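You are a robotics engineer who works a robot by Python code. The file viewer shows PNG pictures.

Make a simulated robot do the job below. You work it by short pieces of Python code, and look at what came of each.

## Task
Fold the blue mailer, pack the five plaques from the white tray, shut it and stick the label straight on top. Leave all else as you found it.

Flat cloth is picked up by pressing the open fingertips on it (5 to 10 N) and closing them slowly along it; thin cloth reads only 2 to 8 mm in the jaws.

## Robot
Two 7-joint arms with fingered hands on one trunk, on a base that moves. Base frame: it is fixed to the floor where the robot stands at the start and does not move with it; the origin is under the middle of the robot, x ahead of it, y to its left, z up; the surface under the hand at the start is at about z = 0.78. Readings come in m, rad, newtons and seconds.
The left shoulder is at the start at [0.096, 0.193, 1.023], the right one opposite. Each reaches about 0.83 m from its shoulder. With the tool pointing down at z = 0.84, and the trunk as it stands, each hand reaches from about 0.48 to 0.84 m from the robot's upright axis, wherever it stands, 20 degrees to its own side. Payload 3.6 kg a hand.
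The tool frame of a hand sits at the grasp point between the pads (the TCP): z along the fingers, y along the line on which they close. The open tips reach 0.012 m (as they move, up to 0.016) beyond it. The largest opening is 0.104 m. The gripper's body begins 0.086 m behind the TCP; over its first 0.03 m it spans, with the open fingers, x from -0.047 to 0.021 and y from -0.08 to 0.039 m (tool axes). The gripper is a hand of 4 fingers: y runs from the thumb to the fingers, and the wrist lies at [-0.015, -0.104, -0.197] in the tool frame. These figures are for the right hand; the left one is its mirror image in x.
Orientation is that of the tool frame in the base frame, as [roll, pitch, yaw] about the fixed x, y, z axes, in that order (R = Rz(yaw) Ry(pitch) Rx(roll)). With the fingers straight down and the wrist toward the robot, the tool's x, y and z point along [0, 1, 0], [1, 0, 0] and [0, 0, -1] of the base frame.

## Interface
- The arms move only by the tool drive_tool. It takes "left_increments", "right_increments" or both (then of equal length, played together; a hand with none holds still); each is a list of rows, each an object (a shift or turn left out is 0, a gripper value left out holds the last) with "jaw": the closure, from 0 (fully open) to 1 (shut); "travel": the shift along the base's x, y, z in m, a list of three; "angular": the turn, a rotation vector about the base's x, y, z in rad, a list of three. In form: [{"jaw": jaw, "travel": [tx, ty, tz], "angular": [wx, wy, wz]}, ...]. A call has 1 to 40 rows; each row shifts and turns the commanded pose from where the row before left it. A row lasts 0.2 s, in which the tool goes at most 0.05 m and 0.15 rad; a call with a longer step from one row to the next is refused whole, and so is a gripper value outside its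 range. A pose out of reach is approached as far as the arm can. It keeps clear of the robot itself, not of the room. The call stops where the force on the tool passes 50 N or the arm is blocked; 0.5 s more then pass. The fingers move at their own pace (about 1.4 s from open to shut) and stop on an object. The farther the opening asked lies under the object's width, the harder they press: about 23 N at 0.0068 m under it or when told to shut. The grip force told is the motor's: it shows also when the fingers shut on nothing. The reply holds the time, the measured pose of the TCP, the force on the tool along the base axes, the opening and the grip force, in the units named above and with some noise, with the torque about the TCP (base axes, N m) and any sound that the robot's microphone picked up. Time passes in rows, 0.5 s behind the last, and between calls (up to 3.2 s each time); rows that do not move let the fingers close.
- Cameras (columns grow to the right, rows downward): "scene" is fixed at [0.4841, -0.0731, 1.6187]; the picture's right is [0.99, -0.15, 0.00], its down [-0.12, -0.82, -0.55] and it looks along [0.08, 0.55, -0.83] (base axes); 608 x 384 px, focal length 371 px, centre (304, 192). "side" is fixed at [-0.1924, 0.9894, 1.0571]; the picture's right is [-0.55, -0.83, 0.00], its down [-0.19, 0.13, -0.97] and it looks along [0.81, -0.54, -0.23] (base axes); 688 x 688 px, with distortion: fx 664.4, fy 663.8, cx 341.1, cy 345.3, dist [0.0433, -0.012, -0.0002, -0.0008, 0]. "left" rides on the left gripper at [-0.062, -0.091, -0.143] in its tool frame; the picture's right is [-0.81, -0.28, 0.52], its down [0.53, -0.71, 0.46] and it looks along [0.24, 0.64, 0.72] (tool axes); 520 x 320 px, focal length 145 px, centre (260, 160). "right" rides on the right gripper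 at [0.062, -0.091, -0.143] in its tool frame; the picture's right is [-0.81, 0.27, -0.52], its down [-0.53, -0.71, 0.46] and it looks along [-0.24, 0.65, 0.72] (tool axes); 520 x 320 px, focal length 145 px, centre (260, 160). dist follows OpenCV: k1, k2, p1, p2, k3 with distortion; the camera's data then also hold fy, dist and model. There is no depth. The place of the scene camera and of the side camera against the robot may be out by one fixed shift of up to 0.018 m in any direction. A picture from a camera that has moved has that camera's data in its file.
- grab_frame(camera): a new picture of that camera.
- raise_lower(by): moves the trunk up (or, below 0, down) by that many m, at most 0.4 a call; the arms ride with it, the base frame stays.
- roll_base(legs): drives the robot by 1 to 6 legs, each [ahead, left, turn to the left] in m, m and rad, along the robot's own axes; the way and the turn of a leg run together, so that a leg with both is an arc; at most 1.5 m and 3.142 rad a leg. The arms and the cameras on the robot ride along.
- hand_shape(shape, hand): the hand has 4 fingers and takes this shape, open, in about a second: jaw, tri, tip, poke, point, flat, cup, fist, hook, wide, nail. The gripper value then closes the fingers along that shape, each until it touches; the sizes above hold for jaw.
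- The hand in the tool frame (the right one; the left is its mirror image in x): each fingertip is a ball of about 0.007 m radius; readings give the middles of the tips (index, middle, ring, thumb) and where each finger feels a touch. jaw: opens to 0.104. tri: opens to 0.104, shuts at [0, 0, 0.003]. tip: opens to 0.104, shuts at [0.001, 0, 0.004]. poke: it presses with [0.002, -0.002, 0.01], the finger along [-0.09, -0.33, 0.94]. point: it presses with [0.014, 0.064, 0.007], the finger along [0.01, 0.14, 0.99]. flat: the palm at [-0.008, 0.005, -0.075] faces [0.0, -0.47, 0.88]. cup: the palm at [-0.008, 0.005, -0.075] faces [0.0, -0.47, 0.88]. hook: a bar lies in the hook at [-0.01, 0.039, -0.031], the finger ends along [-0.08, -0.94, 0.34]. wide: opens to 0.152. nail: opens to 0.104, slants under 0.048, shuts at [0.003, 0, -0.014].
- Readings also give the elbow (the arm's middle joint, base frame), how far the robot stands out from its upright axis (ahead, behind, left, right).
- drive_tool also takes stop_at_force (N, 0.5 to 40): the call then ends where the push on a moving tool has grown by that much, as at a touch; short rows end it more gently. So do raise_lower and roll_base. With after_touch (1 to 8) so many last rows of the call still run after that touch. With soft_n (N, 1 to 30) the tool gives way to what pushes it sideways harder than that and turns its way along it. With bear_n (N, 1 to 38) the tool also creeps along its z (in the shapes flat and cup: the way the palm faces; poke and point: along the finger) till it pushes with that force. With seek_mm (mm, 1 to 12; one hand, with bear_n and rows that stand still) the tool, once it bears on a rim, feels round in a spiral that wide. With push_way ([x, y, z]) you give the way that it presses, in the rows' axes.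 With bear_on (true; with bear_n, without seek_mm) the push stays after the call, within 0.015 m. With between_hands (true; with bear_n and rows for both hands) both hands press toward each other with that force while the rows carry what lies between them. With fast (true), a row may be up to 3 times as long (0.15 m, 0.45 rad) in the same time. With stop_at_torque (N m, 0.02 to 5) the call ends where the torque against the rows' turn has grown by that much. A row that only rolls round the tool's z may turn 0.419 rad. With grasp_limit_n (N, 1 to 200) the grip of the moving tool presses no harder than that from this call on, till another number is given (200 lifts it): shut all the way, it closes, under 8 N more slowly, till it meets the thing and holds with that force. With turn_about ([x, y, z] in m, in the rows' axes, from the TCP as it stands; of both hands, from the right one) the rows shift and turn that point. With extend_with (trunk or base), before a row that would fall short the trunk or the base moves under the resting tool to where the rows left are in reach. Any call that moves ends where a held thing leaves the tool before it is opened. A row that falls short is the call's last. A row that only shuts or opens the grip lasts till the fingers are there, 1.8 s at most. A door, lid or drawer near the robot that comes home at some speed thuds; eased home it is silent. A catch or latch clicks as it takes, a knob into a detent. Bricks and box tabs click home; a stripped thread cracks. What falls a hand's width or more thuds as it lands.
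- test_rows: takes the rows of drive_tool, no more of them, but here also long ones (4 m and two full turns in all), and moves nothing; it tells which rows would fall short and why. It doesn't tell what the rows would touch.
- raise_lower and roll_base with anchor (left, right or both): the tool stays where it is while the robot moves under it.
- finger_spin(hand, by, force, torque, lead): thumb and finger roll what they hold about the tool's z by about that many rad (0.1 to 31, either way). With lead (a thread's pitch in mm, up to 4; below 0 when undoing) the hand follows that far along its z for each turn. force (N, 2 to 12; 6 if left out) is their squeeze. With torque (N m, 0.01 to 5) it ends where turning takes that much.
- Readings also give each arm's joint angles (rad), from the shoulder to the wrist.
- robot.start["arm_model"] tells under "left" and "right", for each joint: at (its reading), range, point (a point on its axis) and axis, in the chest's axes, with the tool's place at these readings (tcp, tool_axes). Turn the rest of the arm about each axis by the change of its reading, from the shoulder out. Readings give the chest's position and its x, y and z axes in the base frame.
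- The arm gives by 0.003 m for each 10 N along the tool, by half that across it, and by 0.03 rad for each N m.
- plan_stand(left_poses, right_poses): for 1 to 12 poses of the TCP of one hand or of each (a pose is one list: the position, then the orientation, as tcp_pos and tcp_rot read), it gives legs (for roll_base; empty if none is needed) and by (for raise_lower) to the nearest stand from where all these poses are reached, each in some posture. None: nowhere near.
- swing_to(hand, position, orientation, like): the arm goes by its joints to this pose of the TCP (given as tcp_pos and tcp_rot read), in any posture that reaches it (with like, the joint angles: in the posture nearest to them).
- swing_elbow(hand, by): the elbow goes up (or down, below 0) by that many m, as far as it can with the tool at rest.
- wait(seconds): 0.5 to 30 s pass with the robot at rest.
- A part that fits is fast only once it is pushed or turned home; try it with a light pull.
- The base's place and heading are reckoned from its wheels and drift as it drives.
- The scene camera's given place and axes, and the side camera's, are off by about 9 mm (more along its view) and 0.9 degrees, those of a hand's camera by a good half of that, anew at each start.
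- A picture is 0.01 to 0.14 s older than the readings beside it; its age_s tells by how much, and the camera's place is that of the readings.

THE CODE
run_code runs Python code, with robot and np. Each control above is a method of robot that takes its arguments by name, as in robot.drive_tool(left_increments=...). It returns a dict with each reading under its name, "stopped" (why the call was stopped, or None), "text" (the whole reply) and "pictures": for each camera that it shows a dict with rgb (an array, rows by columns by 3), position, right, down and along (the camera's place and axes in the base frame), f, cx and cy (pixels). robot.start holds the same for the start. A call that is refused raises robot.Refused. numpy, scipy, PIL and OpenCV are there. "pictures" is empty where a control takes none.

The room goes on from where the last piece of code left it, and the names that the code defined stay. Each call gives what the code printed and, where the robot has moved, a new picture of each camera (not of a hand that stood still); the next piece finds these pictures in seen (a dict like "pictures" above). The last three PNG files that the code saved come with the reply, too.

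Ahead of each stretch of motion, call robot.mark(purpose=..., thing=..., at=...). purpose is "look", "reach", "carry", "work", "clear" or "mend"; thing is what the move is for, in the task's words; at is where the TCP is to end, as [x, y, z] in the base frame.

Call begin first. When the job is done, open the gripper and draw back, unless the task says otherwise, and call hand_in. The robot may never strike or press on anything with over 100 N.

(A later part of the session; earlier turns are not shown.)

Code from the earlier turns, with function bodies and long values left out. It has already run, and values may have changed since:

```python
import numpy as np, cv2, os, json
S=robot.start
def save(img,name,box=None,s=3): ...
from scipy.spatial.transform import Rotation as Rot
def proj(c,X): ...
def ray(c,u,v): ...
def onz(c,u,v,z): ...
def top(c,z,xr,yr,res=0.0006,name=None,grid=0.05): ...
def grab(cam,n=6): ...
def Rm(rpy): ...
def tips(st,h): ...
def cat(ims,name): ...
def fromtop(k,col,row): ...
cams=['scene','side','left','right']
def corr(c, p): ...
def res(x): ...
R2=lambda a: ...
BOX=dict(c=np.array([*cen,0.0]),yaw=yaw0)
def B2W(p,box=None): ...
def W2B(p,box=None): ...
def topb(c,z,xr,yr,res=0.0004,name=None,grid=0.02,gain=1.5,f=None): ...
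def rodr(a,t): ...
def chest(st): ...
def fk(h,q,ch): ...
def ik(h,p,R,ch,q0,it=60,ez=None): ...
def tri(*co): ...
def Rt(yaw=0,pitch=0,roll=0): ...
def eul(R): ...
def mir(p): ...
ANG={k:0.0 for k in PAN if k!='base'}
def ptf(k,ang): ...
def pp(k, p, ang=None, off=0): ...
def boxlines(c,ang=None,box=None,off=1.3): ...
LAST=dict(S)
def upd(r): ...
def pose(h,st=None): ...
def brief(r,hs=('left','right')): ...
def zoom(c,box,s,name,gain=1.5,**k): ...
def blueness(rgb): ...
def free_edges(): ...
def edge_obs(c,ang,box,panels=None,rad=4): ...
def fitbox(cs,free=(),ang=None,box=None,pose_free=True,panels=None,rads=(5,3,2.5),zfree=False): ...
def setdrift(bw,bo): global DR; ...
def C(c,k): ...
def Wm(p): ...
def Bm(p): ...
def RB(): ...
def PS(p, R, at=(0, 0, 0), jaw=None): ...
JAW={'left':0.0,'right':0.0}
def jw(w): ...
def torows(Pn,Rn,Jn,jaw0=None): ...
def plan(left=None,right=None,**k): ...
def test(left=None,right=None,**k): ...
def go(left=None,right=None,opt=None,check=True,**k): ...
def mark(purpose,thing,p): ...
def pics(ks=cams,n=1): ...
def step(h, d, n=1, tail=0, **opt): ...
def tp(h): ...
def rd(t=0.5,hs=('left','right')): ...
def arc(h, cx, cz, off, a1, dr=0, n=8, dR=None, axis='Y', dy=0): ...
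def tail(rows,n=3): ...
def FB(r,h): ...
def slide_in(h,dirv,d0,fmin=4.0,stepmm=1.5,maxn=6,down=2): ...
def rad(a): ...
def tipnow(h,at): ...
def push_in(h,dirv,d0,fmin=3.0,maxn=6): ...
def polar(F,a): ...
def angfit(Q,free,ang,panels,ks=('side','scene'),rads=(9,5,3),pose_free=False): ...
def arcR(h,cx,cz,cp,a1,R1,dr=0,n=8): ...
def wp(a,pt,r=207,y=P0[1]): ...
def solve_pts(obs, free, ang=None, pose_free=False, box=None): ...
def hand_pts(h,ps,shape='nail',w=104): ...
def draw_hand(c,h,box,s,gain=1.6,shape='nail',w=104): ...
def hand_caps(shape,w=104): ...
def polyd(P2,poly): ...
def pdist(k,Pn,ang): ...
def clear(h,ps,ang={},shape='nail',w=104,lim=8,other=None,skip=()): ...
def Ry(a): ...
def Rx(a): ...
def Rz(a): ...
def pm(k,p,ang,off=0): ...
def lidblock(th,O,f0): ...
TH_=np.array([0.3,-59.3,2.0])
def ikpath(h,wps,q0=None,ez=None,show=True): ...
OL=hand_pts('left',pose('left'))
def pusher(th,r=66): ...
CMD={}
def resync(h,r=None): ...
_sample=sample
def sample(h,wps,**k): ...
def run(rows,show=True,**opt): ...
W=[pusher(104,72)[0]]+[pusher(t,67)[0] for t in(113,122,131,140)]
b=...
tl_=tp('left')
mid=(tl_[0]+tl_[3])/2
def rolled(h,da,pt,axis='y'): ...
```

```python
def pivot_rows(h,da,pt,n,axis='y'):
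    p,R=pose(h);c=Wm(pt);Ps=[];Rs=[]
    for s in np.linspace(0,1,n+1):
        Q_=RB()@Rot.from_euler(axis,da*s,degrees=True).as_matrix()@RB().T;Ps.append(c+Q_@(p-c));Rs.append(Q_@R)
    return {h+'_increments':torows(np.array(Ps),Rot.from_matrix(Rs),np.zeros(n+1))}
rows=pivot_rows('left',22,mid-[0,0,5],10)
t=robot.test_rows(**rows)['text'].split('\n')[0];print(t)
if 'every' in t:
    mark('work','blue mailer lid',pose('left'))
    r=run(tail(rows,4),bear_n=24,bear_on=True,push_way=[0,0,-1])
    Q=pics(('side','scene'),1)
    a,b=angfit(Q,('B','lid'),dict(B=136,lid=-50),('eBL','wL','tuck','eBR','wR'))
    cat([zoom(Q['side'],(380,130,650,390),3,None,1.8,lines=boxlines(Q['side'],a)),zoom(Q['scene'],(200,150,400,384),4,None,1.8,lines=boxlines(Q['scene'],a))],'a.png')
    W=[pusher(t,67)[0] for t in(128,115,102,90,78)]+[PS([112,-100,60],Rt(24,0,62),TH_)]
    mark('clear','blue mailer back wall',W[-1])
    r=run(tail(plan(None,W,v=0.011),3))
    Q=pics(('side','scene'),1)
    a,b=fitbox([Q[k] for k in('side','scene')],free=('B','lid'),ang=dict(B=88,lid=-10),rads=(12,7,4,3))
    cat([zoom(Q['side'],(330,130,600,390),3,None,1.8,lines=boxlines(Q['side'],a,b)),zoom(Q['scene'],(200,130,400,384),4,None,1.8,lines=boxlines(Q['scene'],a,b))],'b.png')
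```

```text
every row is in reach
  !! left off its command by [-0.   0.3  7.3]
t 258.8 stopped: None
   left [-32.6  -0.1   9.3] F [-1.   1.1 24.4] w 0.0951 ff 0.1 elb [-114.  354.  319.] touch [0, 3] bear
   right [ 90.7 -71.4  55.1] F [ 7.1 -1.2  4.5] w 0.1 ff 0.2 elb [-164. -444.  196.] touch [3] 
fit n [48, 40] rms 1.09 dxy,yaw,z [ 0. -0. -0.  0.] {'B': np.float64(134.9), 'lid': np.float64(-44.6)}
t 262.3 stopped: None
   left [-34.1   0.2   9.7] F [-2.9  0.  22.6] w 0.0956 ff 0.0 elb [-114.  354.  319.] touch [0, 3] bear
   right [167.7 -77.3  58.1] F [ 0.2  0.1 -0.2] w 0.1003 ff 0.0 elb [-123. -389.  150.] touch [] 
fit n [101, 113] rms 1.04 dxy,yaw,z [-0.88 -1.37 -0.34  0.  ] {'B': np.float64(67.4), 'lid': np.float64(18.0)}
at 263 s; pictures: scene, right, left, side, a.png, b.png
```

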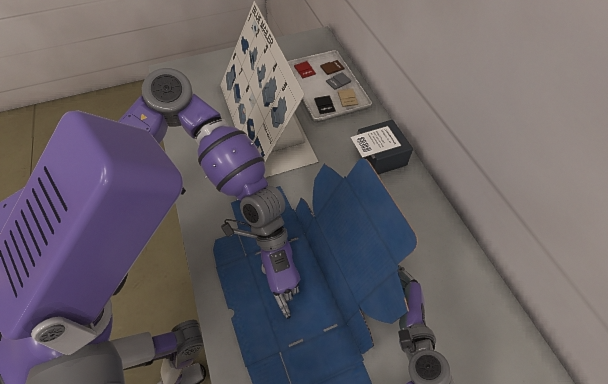

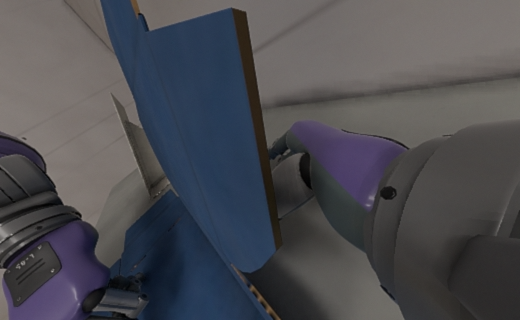

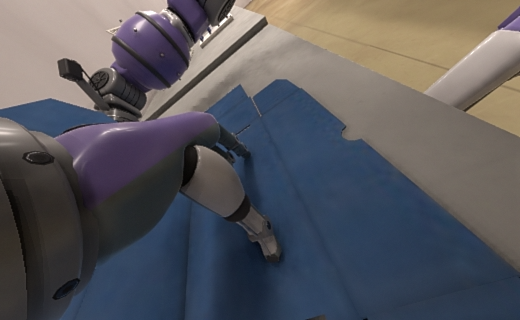

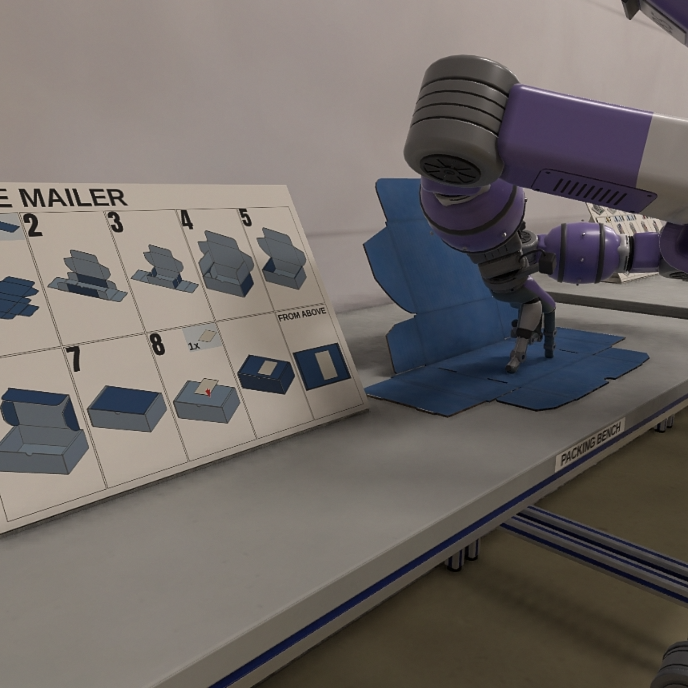

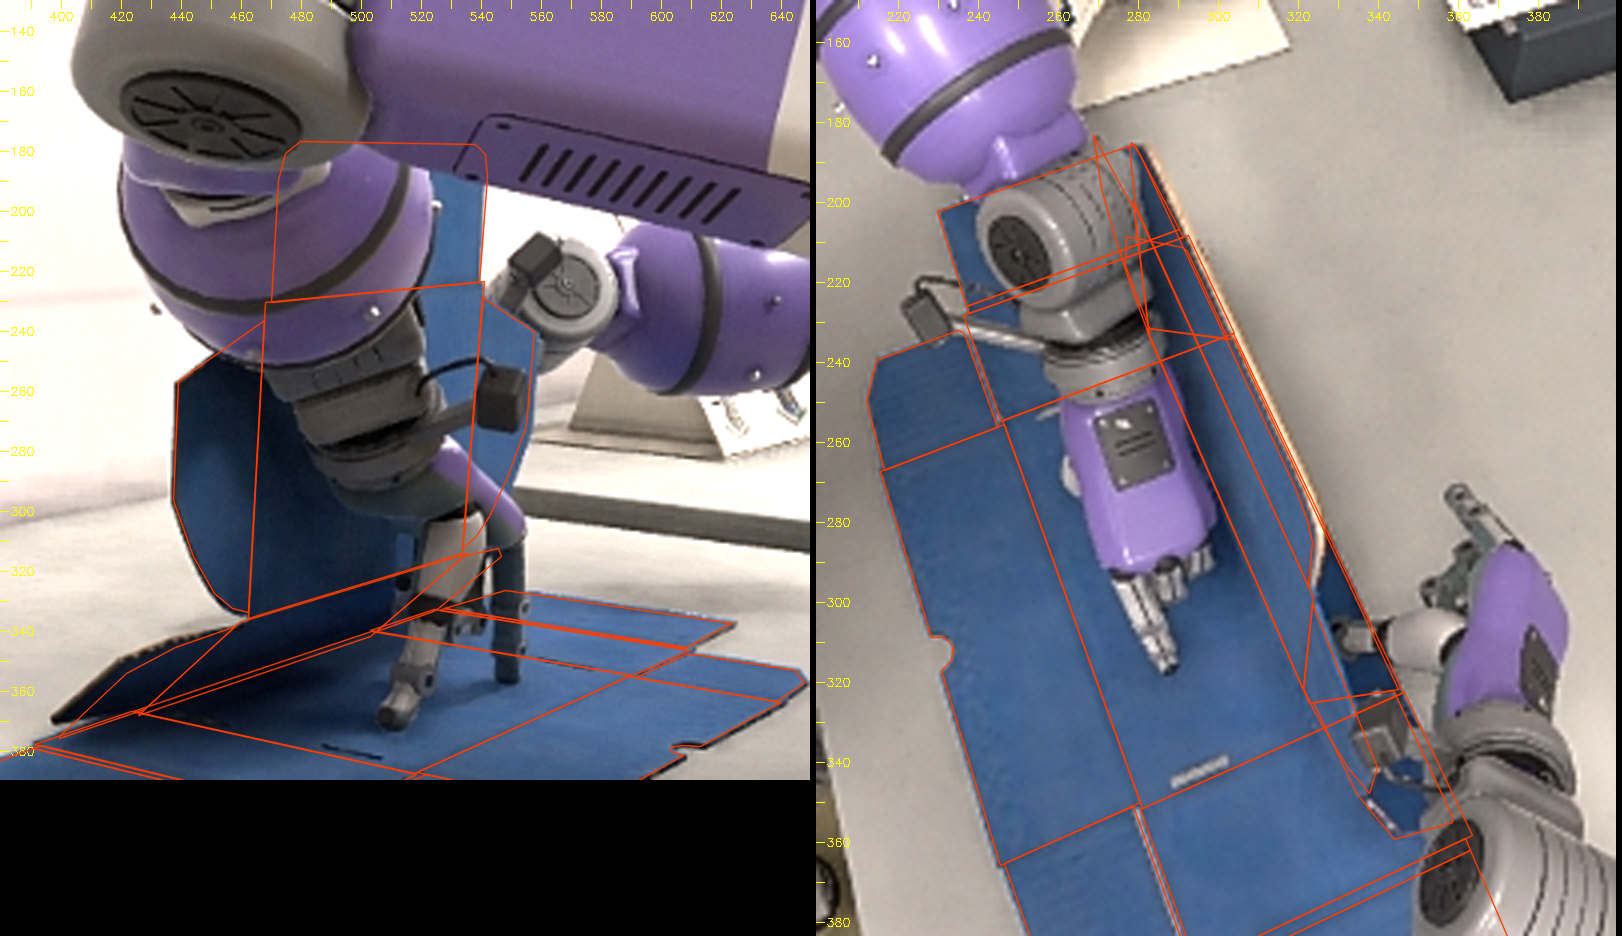

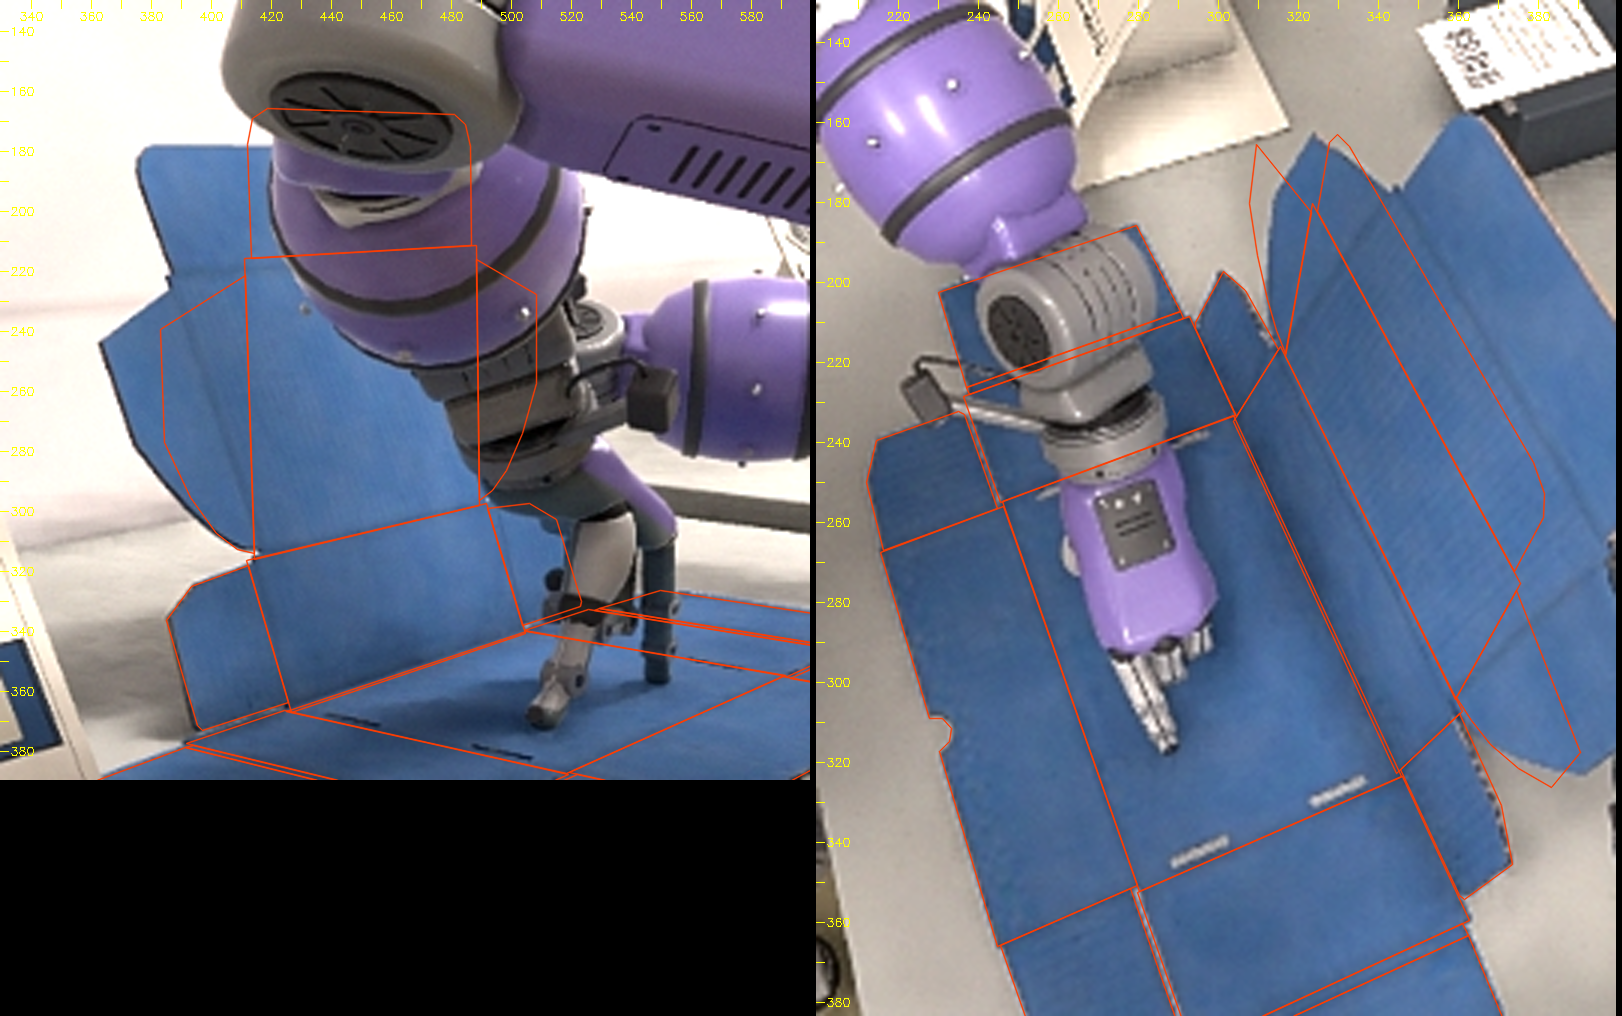

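```python
a,b=fitbox([Q[k] for k in('side','scene')],free=('B','lid'),ang=dict(B=67,lid=0),rads=(8,4,3));BOX.update(b);ANG.update(a)
tl_=tp('left');mid=(tl_[0]+tl_[3])/2
rows=pivot_rows('left',-26,mid-[0,0,5],8)
t=robot.test_rows(**rows)['text'].split('\n')[0];print(t)
if 'every' not in t:
    rows=pivot_rows('left',-21,mid-[0,0,5],8);t=robot.test_rows(**rows)['text'].split('\n')[0];print(t)
mark('work','blue mailer back wall',pusher(172)[0])
r=run(tail(rows,2),bear_n=24,bear_on=True,push_way=[0,0,-1])
OL=hand_pts('left',pose('left'))
for th in(120,140,155,165,175):
    ps,ang,p=pusher(th);print(th,ang,p.round(),clear('right',ps,ang,other=OL,lim=7),clear('left',pose('left'),ang,lim=4,skip=('base',)))
```

```text
fit n [149, 164] rms 0.70 dxy,yaw,z [-0.64 -1.12 -0.3   0.  ] {'B': np.float64(71.2), 'lid': np.float64(-6.2)}
every row is in reach
  !! left off its command by [-1.8  0.2  6.6]
t 267.6 stopped: None
   left [-37.7   0.3   9. ] F [-2.6  0.7 23.6] w 0.0949 ff 0.1 elb [-127.  373.  309.] touch [0, 3] bear
   right [169.1 -75.5  58.3] F [ 0.  -0.5  0.2] w 0.1003 ff 0.0 elb [-119. -390.  151.] touch [] 
120 {'B': 120, 'lid': np.float64(5.0)} [ 52. -92.  63.] ['th-B 1'] ['wrist-tuck 1', 'th-table -2']
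140 {'B': 140, 'lid': np.float64(-24.0)} [ 32. -92.  51.] ['th-B 1'] ['wrist-lid 2', 'wrist-tuck 2', 'th-table -2']
155 {'B': 155, 'lid': np.float64(-45.0)} [ 20. -92.  38.] ['th-B 1'] ['wrist-lid 1', 'wrist-tuck 1', 'th-table -2']
165 {'B': 165, 'lid': np.float64(-58.0)} [ 15. -92.  28.] ['th-B 1'] ['palm-lid 1', 'flange-lid 4', 'ring-lid 3', 'wrist-lid 2', 'wrist-tuck 0', 'th-table -2']
175 {'B': 175, 'lid': np.float64(-72.0)} [ 11. -92.  17.] ['th-base 7', 'th-B 1', 'th-lid 7'] ['palm-lid 2', 'ring-lid 1', 'th-table -2']
at 268 s; pictures: scene, left, side
```

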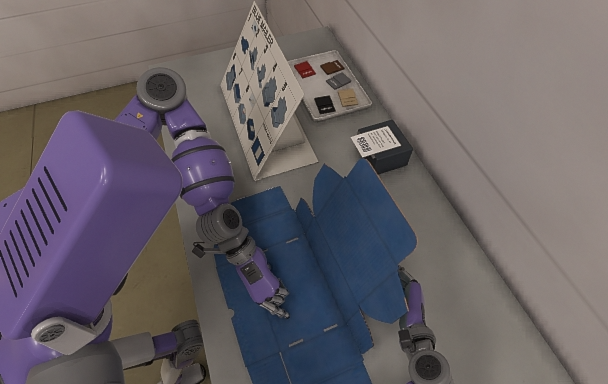

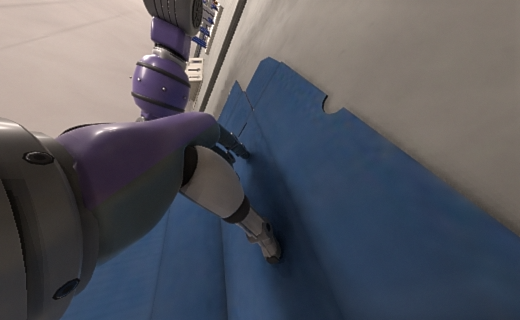

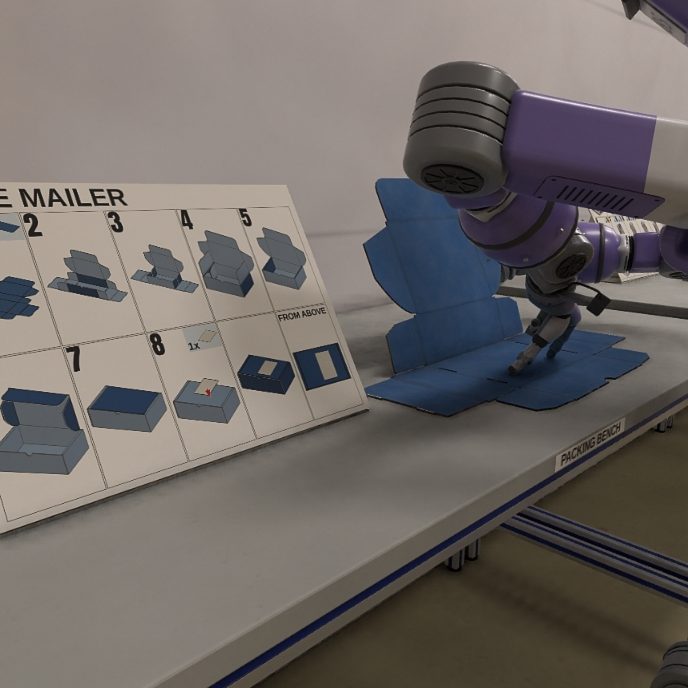

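```python
W=[pusher(t,66)[0] for t in(75,90,105,120,135,148,160,170)]
if test(None,W):
    r=run(tail(plan(None,W,v=0.011),3));print(tp('right')[3])
    Q=pics(('side','scene'),1)
    a,b=angfit(Q,('B','lid'),dict(B=165,lid=-60),('eBL','wL','tuck','eBR','wR'))
    cat([zoom(Q['side'],(380,130,650,390),3,None,1.8,lines=boxlines(Q['side'],a)),zoom(Q['scene'],(200,150,400,384),4,None,1.8,lines=boxlines(Q['scene'],a))],'a.png')
```

```text
7 rows: ['every row is in reach']
  !! right off its command by [10.6 -2.2 18.8]
t 273.8 stopped: None
   left [-39.7   2.2  10.3] F [-6.4  3.1 24.6] w 0.0947 ff 0.0 elb [-130.  374.  311.] touch [0, 3] bear
   right [ 79.5 -75.1  43. ] F [27.5 -3.7 36.2] w 0.1002 ff 0.1 elb [-150. -445.  223.] touch [3] 
[ 24.6 -92.2  44.6]
fit n [4, 12] rms 1.99 dxy,yaw,z [ 0.  0. -0. -0.] {'B': np.float64(106.9), 'lid': np.float64(47.8)}
at 275 s; pictures: scene, right, left, side, a.png
```

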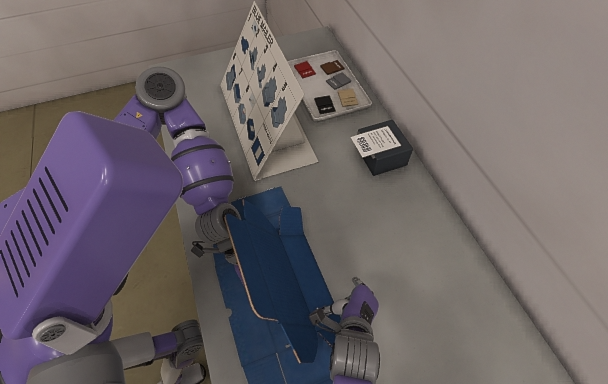

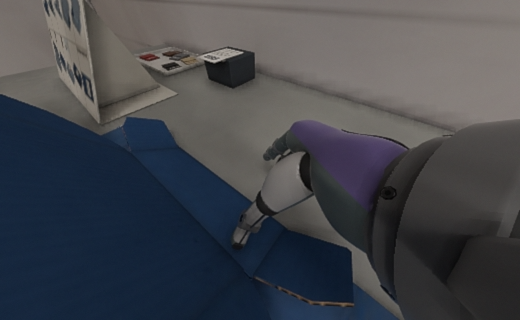

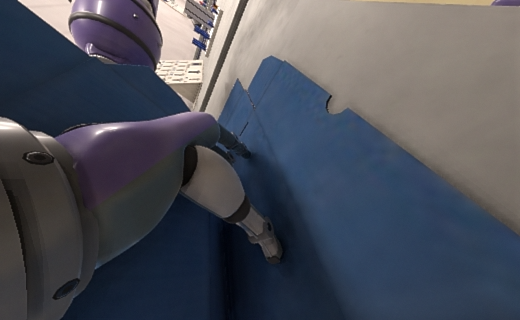

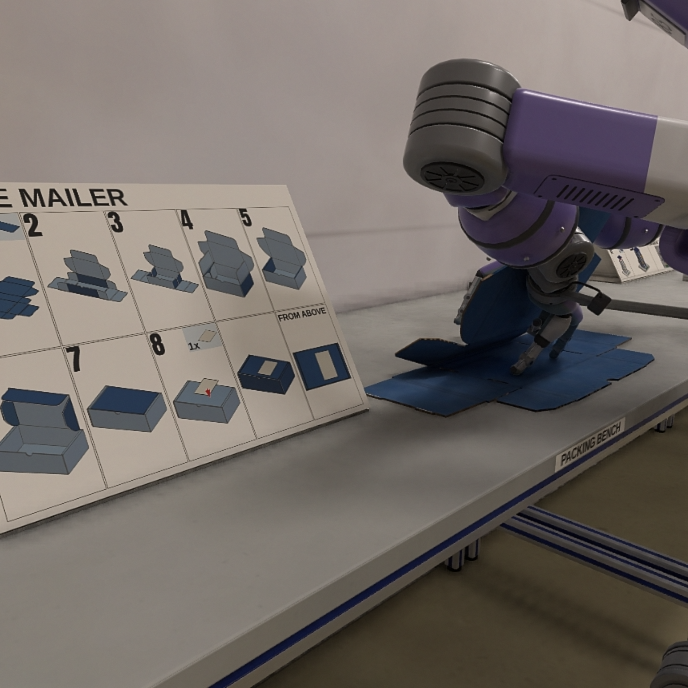

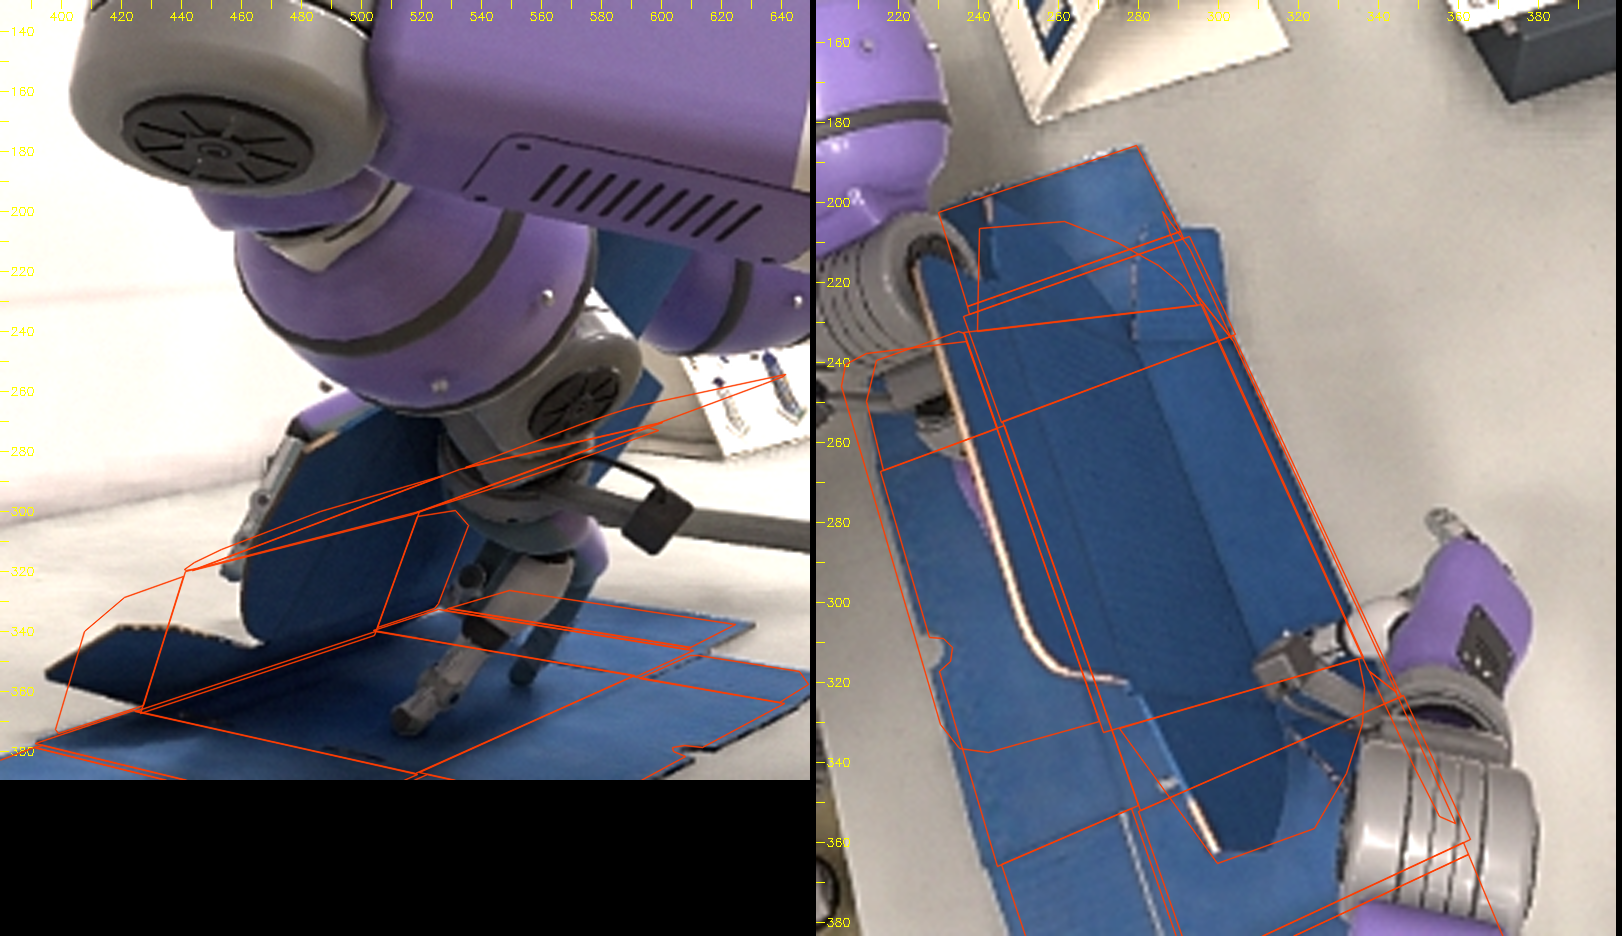

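```python
print(r['text'][-300:])
a,b=solve_pts([(Q['side'],'eBL',(84,189),(395,354)),(Q['side'],'eBL',(136,189),(416,340)),(Q['scene'],'eBL',(84,189),(299.5,206.5)),(Q['scene'],'B',(155,116.5),(278.5,234.5))],('B','eBL'),dict(B=148,eBL=-20))
W=[pusher(t,67)[0] for t in(150,135,120,105,90,76)]+[PS([118,-104,58],Rt(24,0,62),TH_)]
mark('clear','blue mailer back wall',W[-1])
r=run(tail(plan(None,W,v=0.011),3))
Q=pics(cams,1)
a,b=fitbox([Q[k] for k in('side','scene')],free=('B','lid'),ang=dict(B=75,lid=-8),rads=(12,7,4,3))
a,b=fitbox([Q[k] for k in('side','scene')],free=('B','lid','eBL','eBR','wL','wR','tuck'),ang=a,box=b,rads=(6,4,3))
cat([zoom(Q['side'],(330,130,660,420),3,None,1.8,lines=boxlines(Q['side'],a,b)),zoom(Q['scene'],(200,130,440,384),3.5,None,1.8,lines=boxlines(Q['scene'],a,b))],'b.png')
```

```text
the tool's z of: [2.618, -0.175]
trunk travel left (down, up): [-0.253, 0.283]
robot x, y, heading: [0.0495, 0.0942, 0.267]
stands out: [0.598, 0.292, 0.459, 0.498]
chest position: [0.1253, 0.1144, 1.0366]
chest axes: [[0.7756, 0.2102, -0.5952], [-0.2618, 0.9651, -0.0004], [0.5743, 0.1561, 0.8036]]
{'B': 144.4, 'eBL': -24.7} [ 0.  0. -0.] res [-1.9  0.9  1.9 -1.3 -1.  -0.1  0.9  0.4]
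t 278.9 stopped: None
   left [-40.7   0.5   8.6] F [-6.2  2.7 24.1] w 0.0946 ff 0.0 elb [-131.  372.  309.] touch [0, 3] bear
   right [173.6 -81.7  56.5] F [0.2 0.1 0.2] w 0.1039 ff 0.0 elb [-116. -390.  156.] touch [] 
fit n [137, 164] rms 0.83 dxy,yaw,z [-4.35 -1.2  -1.39  0.  ] {'B': np.float64(79.6), 'lid': np.float64(-4.1)}
fit n [153, 180] rms 0.67 dxy,yaw,z [-0.03  0.06  0.04  0.  ] {'B': np.float64(78.6), 'lid': np.float64(-3.2), 'eBL': np.float64(-9.4), 'eBR': np.float64(-10.0), 'wL': np.float64(1.8), 'wR': np.float64(3.0), 'tuck': np.float64(1.7)}
at 281 s; pictures: scene, right, side, b.png
```

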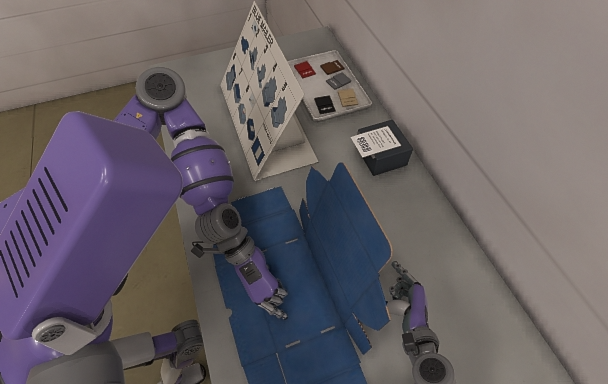

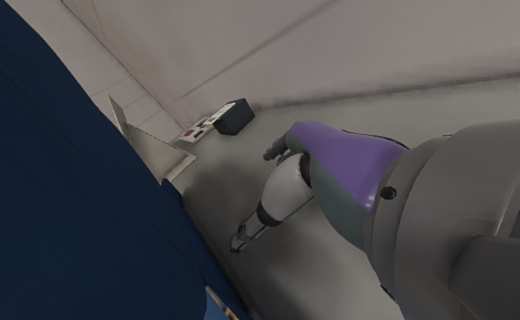

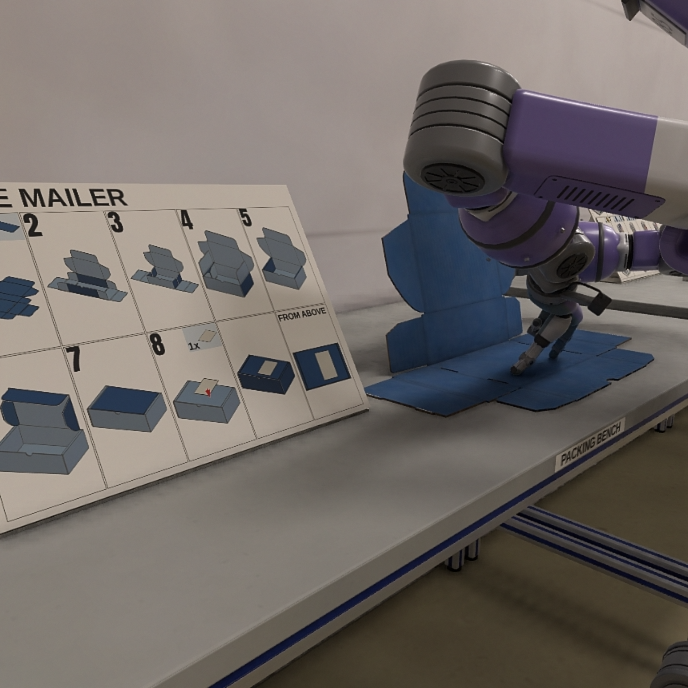

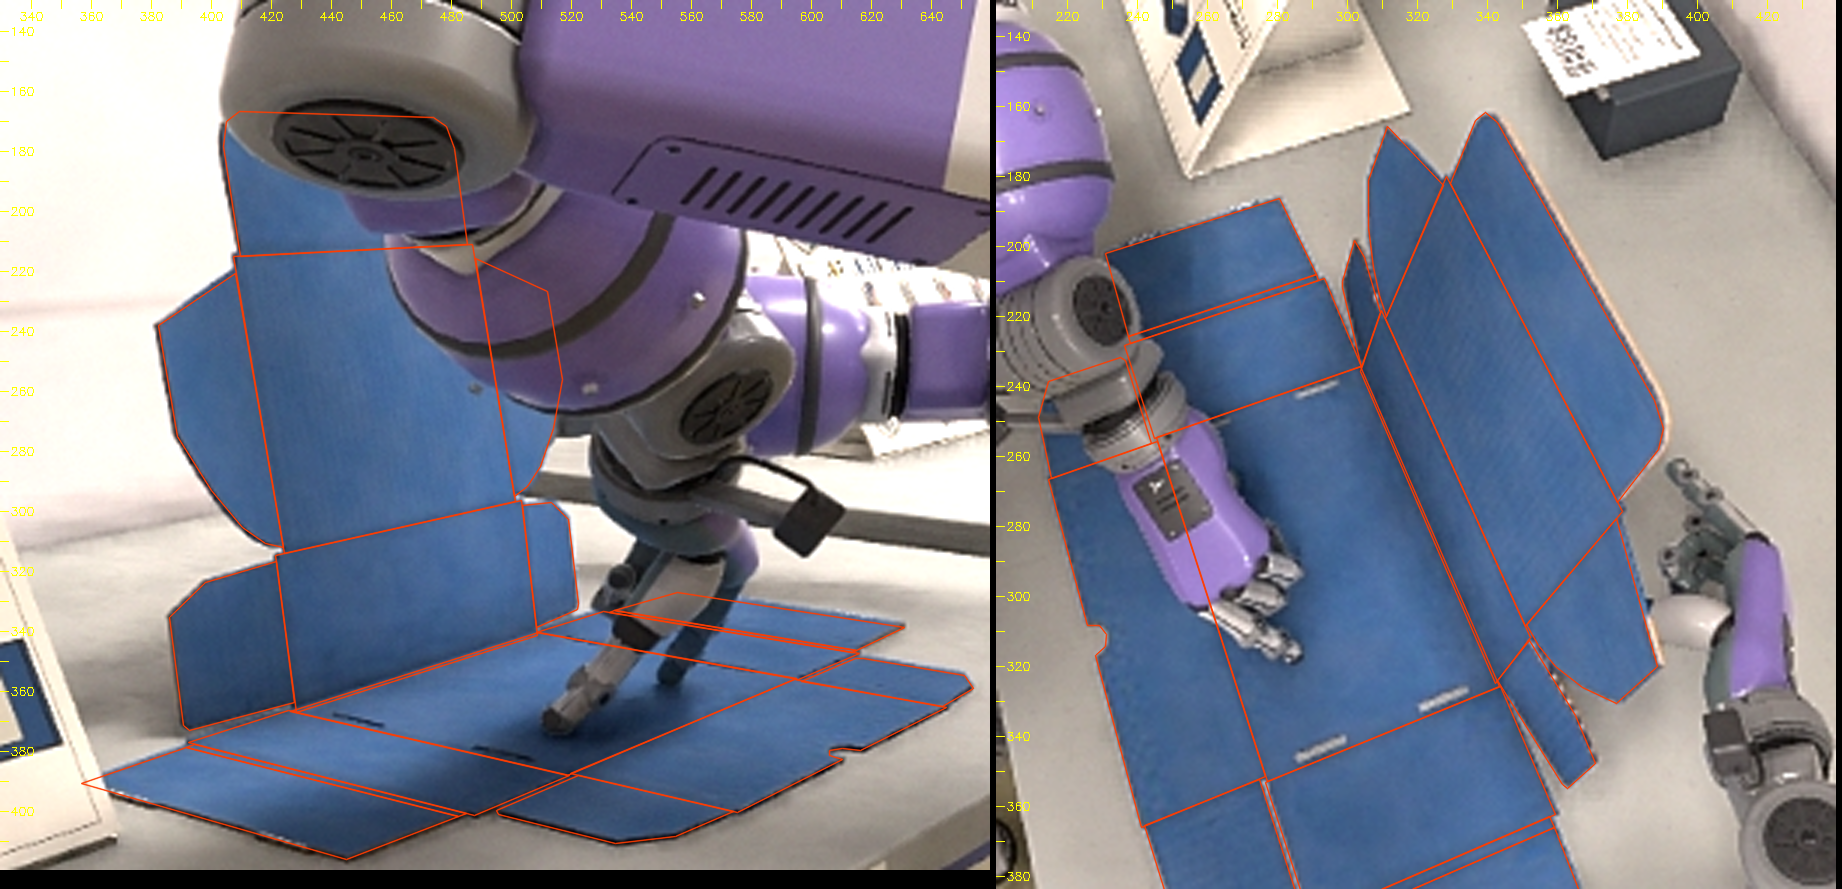

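```python
BOX.update(b);ANG.update({k:float(v) for k,v in a.items()})
OL=hand_pts('left',pose('left'))
def back_ear(e,side='R',wall=None):
    s=-1 if side=='R' else 1
    th=np.interp(e,[-10,15,50,90,160],[ANG['B'],88,86,80,82]) if wall is None else wall
    ang={'B':th,'eB'+side:e};p=pm('eB'+side,[120,s*166],ang,-9.5)
    w=np.interp(e,[-10,45,90,120,140,160],[104,104,72,48,34,20])
    yaw=np.interp(e,[-10,40,90,130,160],[20,16,8,2,0]);roll=np.interp(e,[-10,60,160],[68,70,71])
    R=Rt(-s*yaw,0,-s*roll)
    return PS(p,R,(0,-(w/2+7.5),2),jaw=jw(w)),ang,p,w
for e in(-10,10,30,50,70,90,110,130,145,160):
    ps,ang,p,w=back_ear(e);print(e,p.round(),round(w),clear('right',ps,ang,'jaw',w,other=OL,lim=7))
pre=PS(back_ear(-10)[2]+[10,0,3],Rt(22,0,67),TH_)
print(tp('right')[3],clear('right',pose('right'),{},'jaw',104,lim=10),clear('right',pre,{},'jaw',104,lim=10))
test(None,[pre]+[back_ear(e)[0] for e in(-10,10,30,50,70,90,110,130,145,160)])
qs=ikpath('right',[back_ear(e)[0] for e in(-10,50,90,160)],ez=0.94)
```

```text
-10 [ 102. -164.   41.] 104 ['th-eBR 1']
10 [  80. -167.   45.] 104 ['th-eBR 1']
30 [  62. -164.   46.] 104 ['th-eBR 1']
50 [  47. -156.   47.] 100 ['th-eBR 1']
70 [  38. -142.   50.] 86 ['th-eBR 1']
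90 [  35. -126.   53.] 72 ['th-eBR 1']
110 [  34. -108.   53.] 56 ['th-eBR 0']
130 [ 39. -92.  52.] 41 ['f-B 2', 'th-eBR 0']
145 [ 47. -81.  50.] 30 ['f-B -1', 'th-eBR 0', 'palm-wR 5']
160 [ 57. -73.  48.] 20 ['f-B -1', 'th-eBR 0', 'palm-wR 4']
[ 124.7 -101.4   55.8] [] []
12 rows: ['every row is in reach']
  q [ 1.76  0.93 -1.32  1.29  2.67 -0.82 -0.2 ] err 0.0 elb [-146. -441.  160.] wr [ 125. -358.  102.] d 0.514
  q [ 1.57  1.13 -1.19  1.68  2.61 -0.57 -0.1 ] err 0.0 elb [-203. -481.  160.] wr [  50. -353.  102.] d 0.444
  q [ 1.45  1.2  -1.11  1.92  2.41 -0.32  0.12] err 0.0 elb [-228. -493.  161.] wr [   1. -325.  106.] d 0.391
  q [ 1.78  1.17 -1.58  2.09  2.83  0.11 -0.22] err 0.2 elb [-200. -486.  183.] wr [ -30. -267.   99.] d 0.353
at 283 s; pictures: scene, side
```

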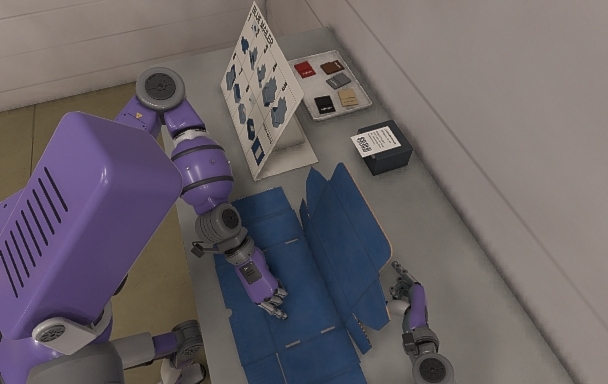

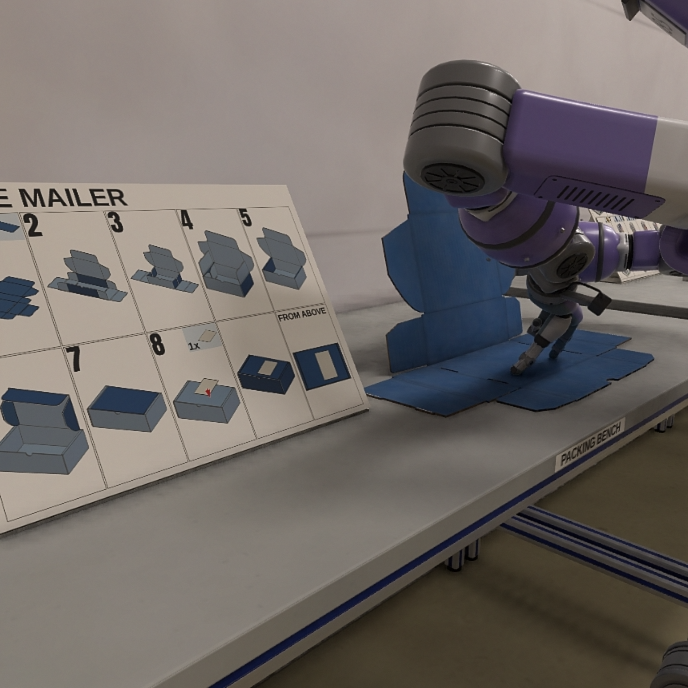

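```python
mark('reach','blue mailer right back ear',pre)
r=upd(robot.hand_shape(shape='jaw',hand='right'));JAW['right']=0
r=go(None,[PS([122,-140,50],Rt(23,0,65),TH_),pre],v=0.02)
W=[back_ear(e)[0] for e in(-5,10,30,50,70,90,110,130,145,160)]
mark('work','blue mailer right back ear',W[-1])
r=run(tail(plan(None,W,v=0.008),3),grasp_limit_n=8,stop_at_force=18);print(tp('right'))
Q=pics(('side','scene','right'),1)
an=dict(B=82,eBR=160)
cat([zoom(Q['side'],(440,250,640,400),4,None,2.2,lines=boxlines(Q['side'],an)),zoom(Q['scene'],(280,260,420,384),5,None,2.2,lines=boxlines(Q['scene'],an))],'a.png')
```

```text
5 rows: ['every row is in reach']
t 285.9 stopped: None
   left [-36.2  -0.3   8.6] F [-6.9  2.7 24.4] w 0.0947 ff 0.1 elb [-135.  369.  309.] touch [0, 3] bear
   right [ 167.2 -141.4   44. ] F [-0.1 -0.2 -0.4] w 0.1016 ff 0.1 elb [-134. -423.  143.] touch [] 
  >> ["stopped in row 11 (right hand): the force on the tool changed by as much as was asked; the commanded pose now lies on the row's line, as far along as the tool got"]
t 289.4 stopped: stopped in row 11 (right hand): the force on the tool changed by as much as was asked; the commanded pose now lies on the row's line, as far along as the tool got
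   left [-35.7  -0.5   9. ] F [-6.2  2.4 22.1] w 0.0946 ff 0.1 elb [-133.  371.  313.] touch [0, 3] bear
   right [ 118.2 -152.8   47.5] F [ 4.5 -2.1 -1.1] w 0.0916 ff 0.1 elb [-194. -467.  140.] touch [3] 
[[ 169.3 -131.5   51.7]
 [ 171.1 -138.    36.1]
 [ 173.7 -145.8   21.9]
 [  72.2 -160.9   49.6]]
at 291 s; pictures: scene, right, side, a.png
```

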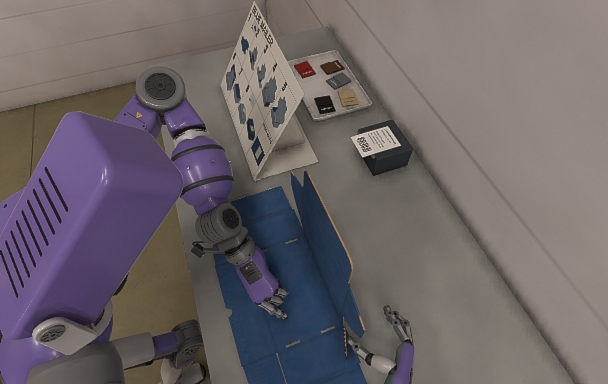

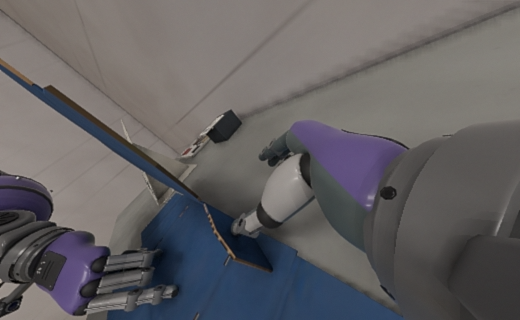

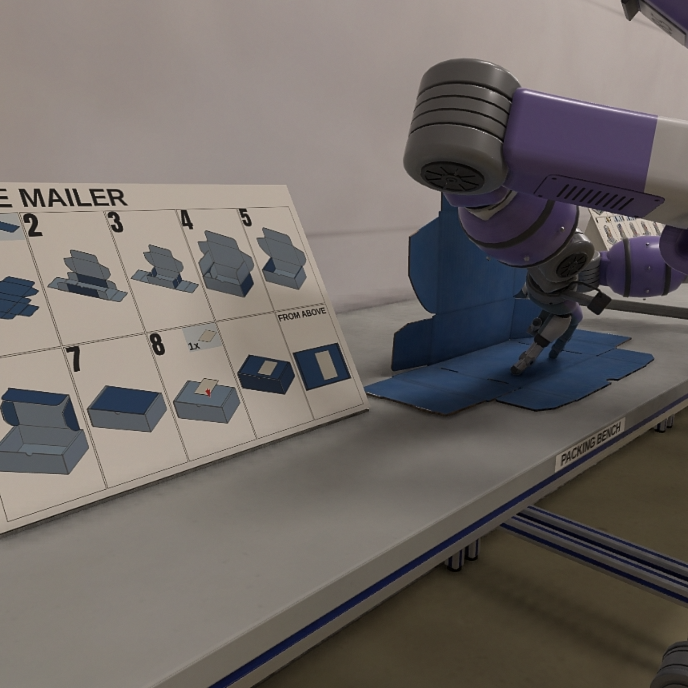

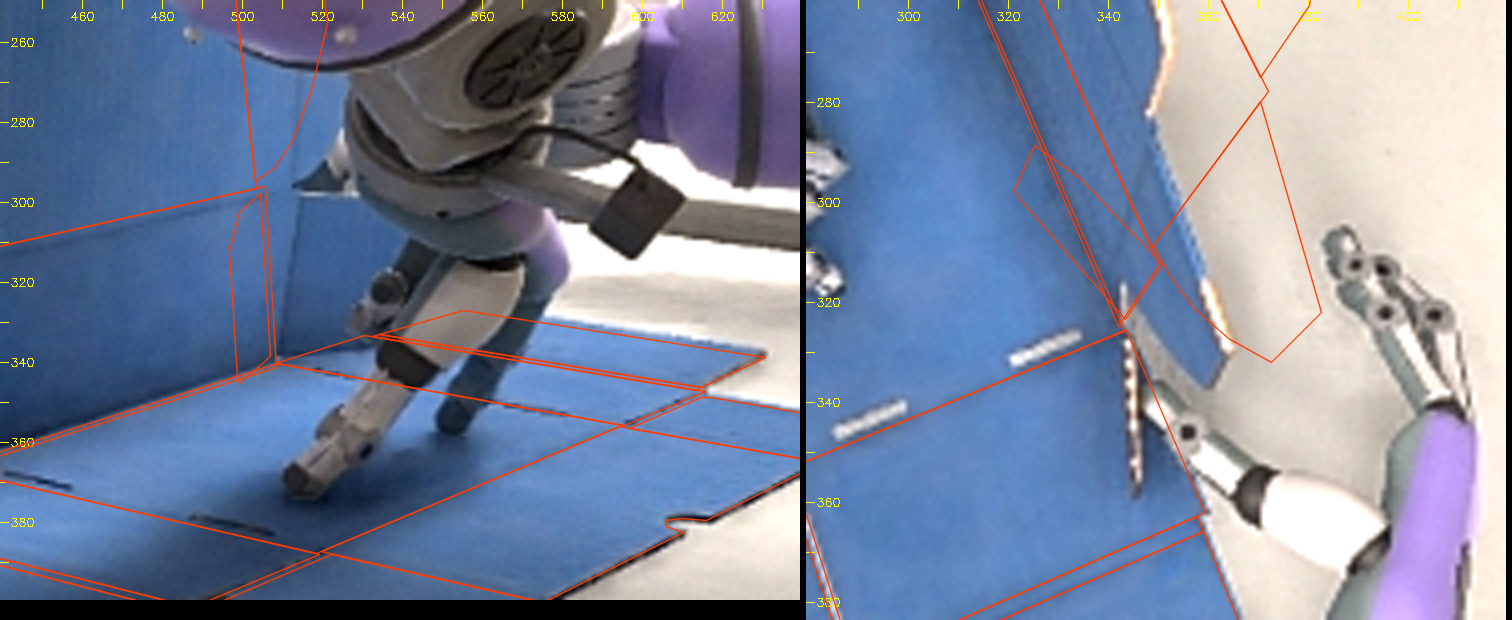

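```python
def back_ear(e,side='R'):
    s=-1 if side=='R' else 1
    th=np.interp(e,[-10,15,50,90,160],[ANG['B'],86,84,80,82])
    hgt=np.interp(e,[-10,70,130],[18,18,34]);rho=np.interp(e,[-10,60,160],[57,55,49])
    ang={'B':th,'eB'+side:e};p=pm('eB'+side,[76+hgt,s*(116.5+rho)],ang,-9.5)
    w=np.interp(e,[-10,45,90,120,140,160],[104,104,76,51,35,20])
    yaw=np.interp(e,[-10,40,90,130,160],[18,15,8,2,0]);roll=np.interp(e,[-10,60,130],[62,63,69]);pit=np.interp(e,[-10,60,130,160],[18,18,6,3])
    R=Rt(-s*yaw,pit,-s*roll)
    return PS(p,R,(0,-(w/2+7.5),2),jaw=jw(w)),ang,p,w
for e in(0,10,30,50,70,90,110,130,145,160):
    ps,ang,p,w=back_ear(e);print(e,p.round(),round(w),clear('right',ps,ang,'jaw',w,other=OL,lim=9))
JAW['right']=0.01
W0=[PS([100,-166,48],Rt(18,4,67),TH_,jaw=0),PS([104,-172,24],Rt(18,16,63),TH_)]
W=[back_ear(e)[0] for e in(0,15,30,50,70,90)]
if test(None,W0+W+[back_ear(e)[0] for e in(110,130,145,160)]):
    mark('mend','blue mailer right back ear',W[-1])
    r=run(plan(None,W0,v=0.012),grasp_limit_n=200)
    mark('work','blue mailer right back ear',W[-1])
    r=run(tail(plan(None,W,v=0.007),3),stop_at_force=10);print(tp('right'))
    Q=pics(('side','scene','right'),1)
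    an=dict(B=80,eBR=90)
    cat([zoom(Q['side'],(440,250,640,400),4,None,2.2,lines=boxlines(Q['side'],an)),zoom(Q['scene'],(280,260,420,384),5,None,2.2,lines=boxlines(Q['scene'],an))],'a.png')
```

```text
0 [  88. -173.   18.] 104 ['th-eBR 1']
10 [  77. -174.   19.] 104 ['th-eBR 1']
30 [  58. -170.   21.] 104 ['th-eBR 1']
50 [  42. -159.   23.] 101 ['th-eBR 1']
70 [  31. -144.   26.] 88 ['th-eBR 1']
90 [  28. -126.   34.] 76 ['th-eBR 1']
110 [  29. -108.   38.] 59 ['f-B 7', 'th-eBR 0', 'f-eBR 7']
130 [ 37. -91.  42.] 43 ['f-B 1', 'th-eBR 0', 'f-eBR 6', 'palm-wR 7']
145 [ 45. -81.  40.] 31 ['f-B -1', 'th-eBR 0', 'f-eBR 7', 'palm-wR 4']
160 [ 55. -74.  39.] 20 ['f-B -1', 'th-eBR 0', 'palm-wR 5', 'f-table 8']
13 rows: ['every row is in reach']
t 294.7 stopped: None
   left [-36.   -0.4   8.6] F [-5.4  2.1 23.2] w 0.095 ff 0.0 elb [-133.  370.  314.] touch [0, 3] bear
   right [ 158.3 -156.1   41.5] F [-0.1 -0.4 -0.1] w 0.0981 ff 0.0 elb [-180. -445.  111.] touch [] 
t 300.2 stopped: None
   left [-36.1  -0.4   8.5] F [-6.8  2.4 23.5] w 0.095 ff 0.0 elb [-133.  370.  314.] touch [0, 3] bear
   right [  72.2 -121.    44.3] F [ 0.1 -0.4  0.2] w 0.0756 ff 0.1 elb [-251. -491.  131.] touch [3] 
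[[ 113.6 -109.6   58.4]
 [ 117.3 -116.5   43.1]
 [ 122.9 -125.3   29.6]
 [  22.2 -125.1   33.1]]
at 301 s; pictures: scene, right, side, a.png
```

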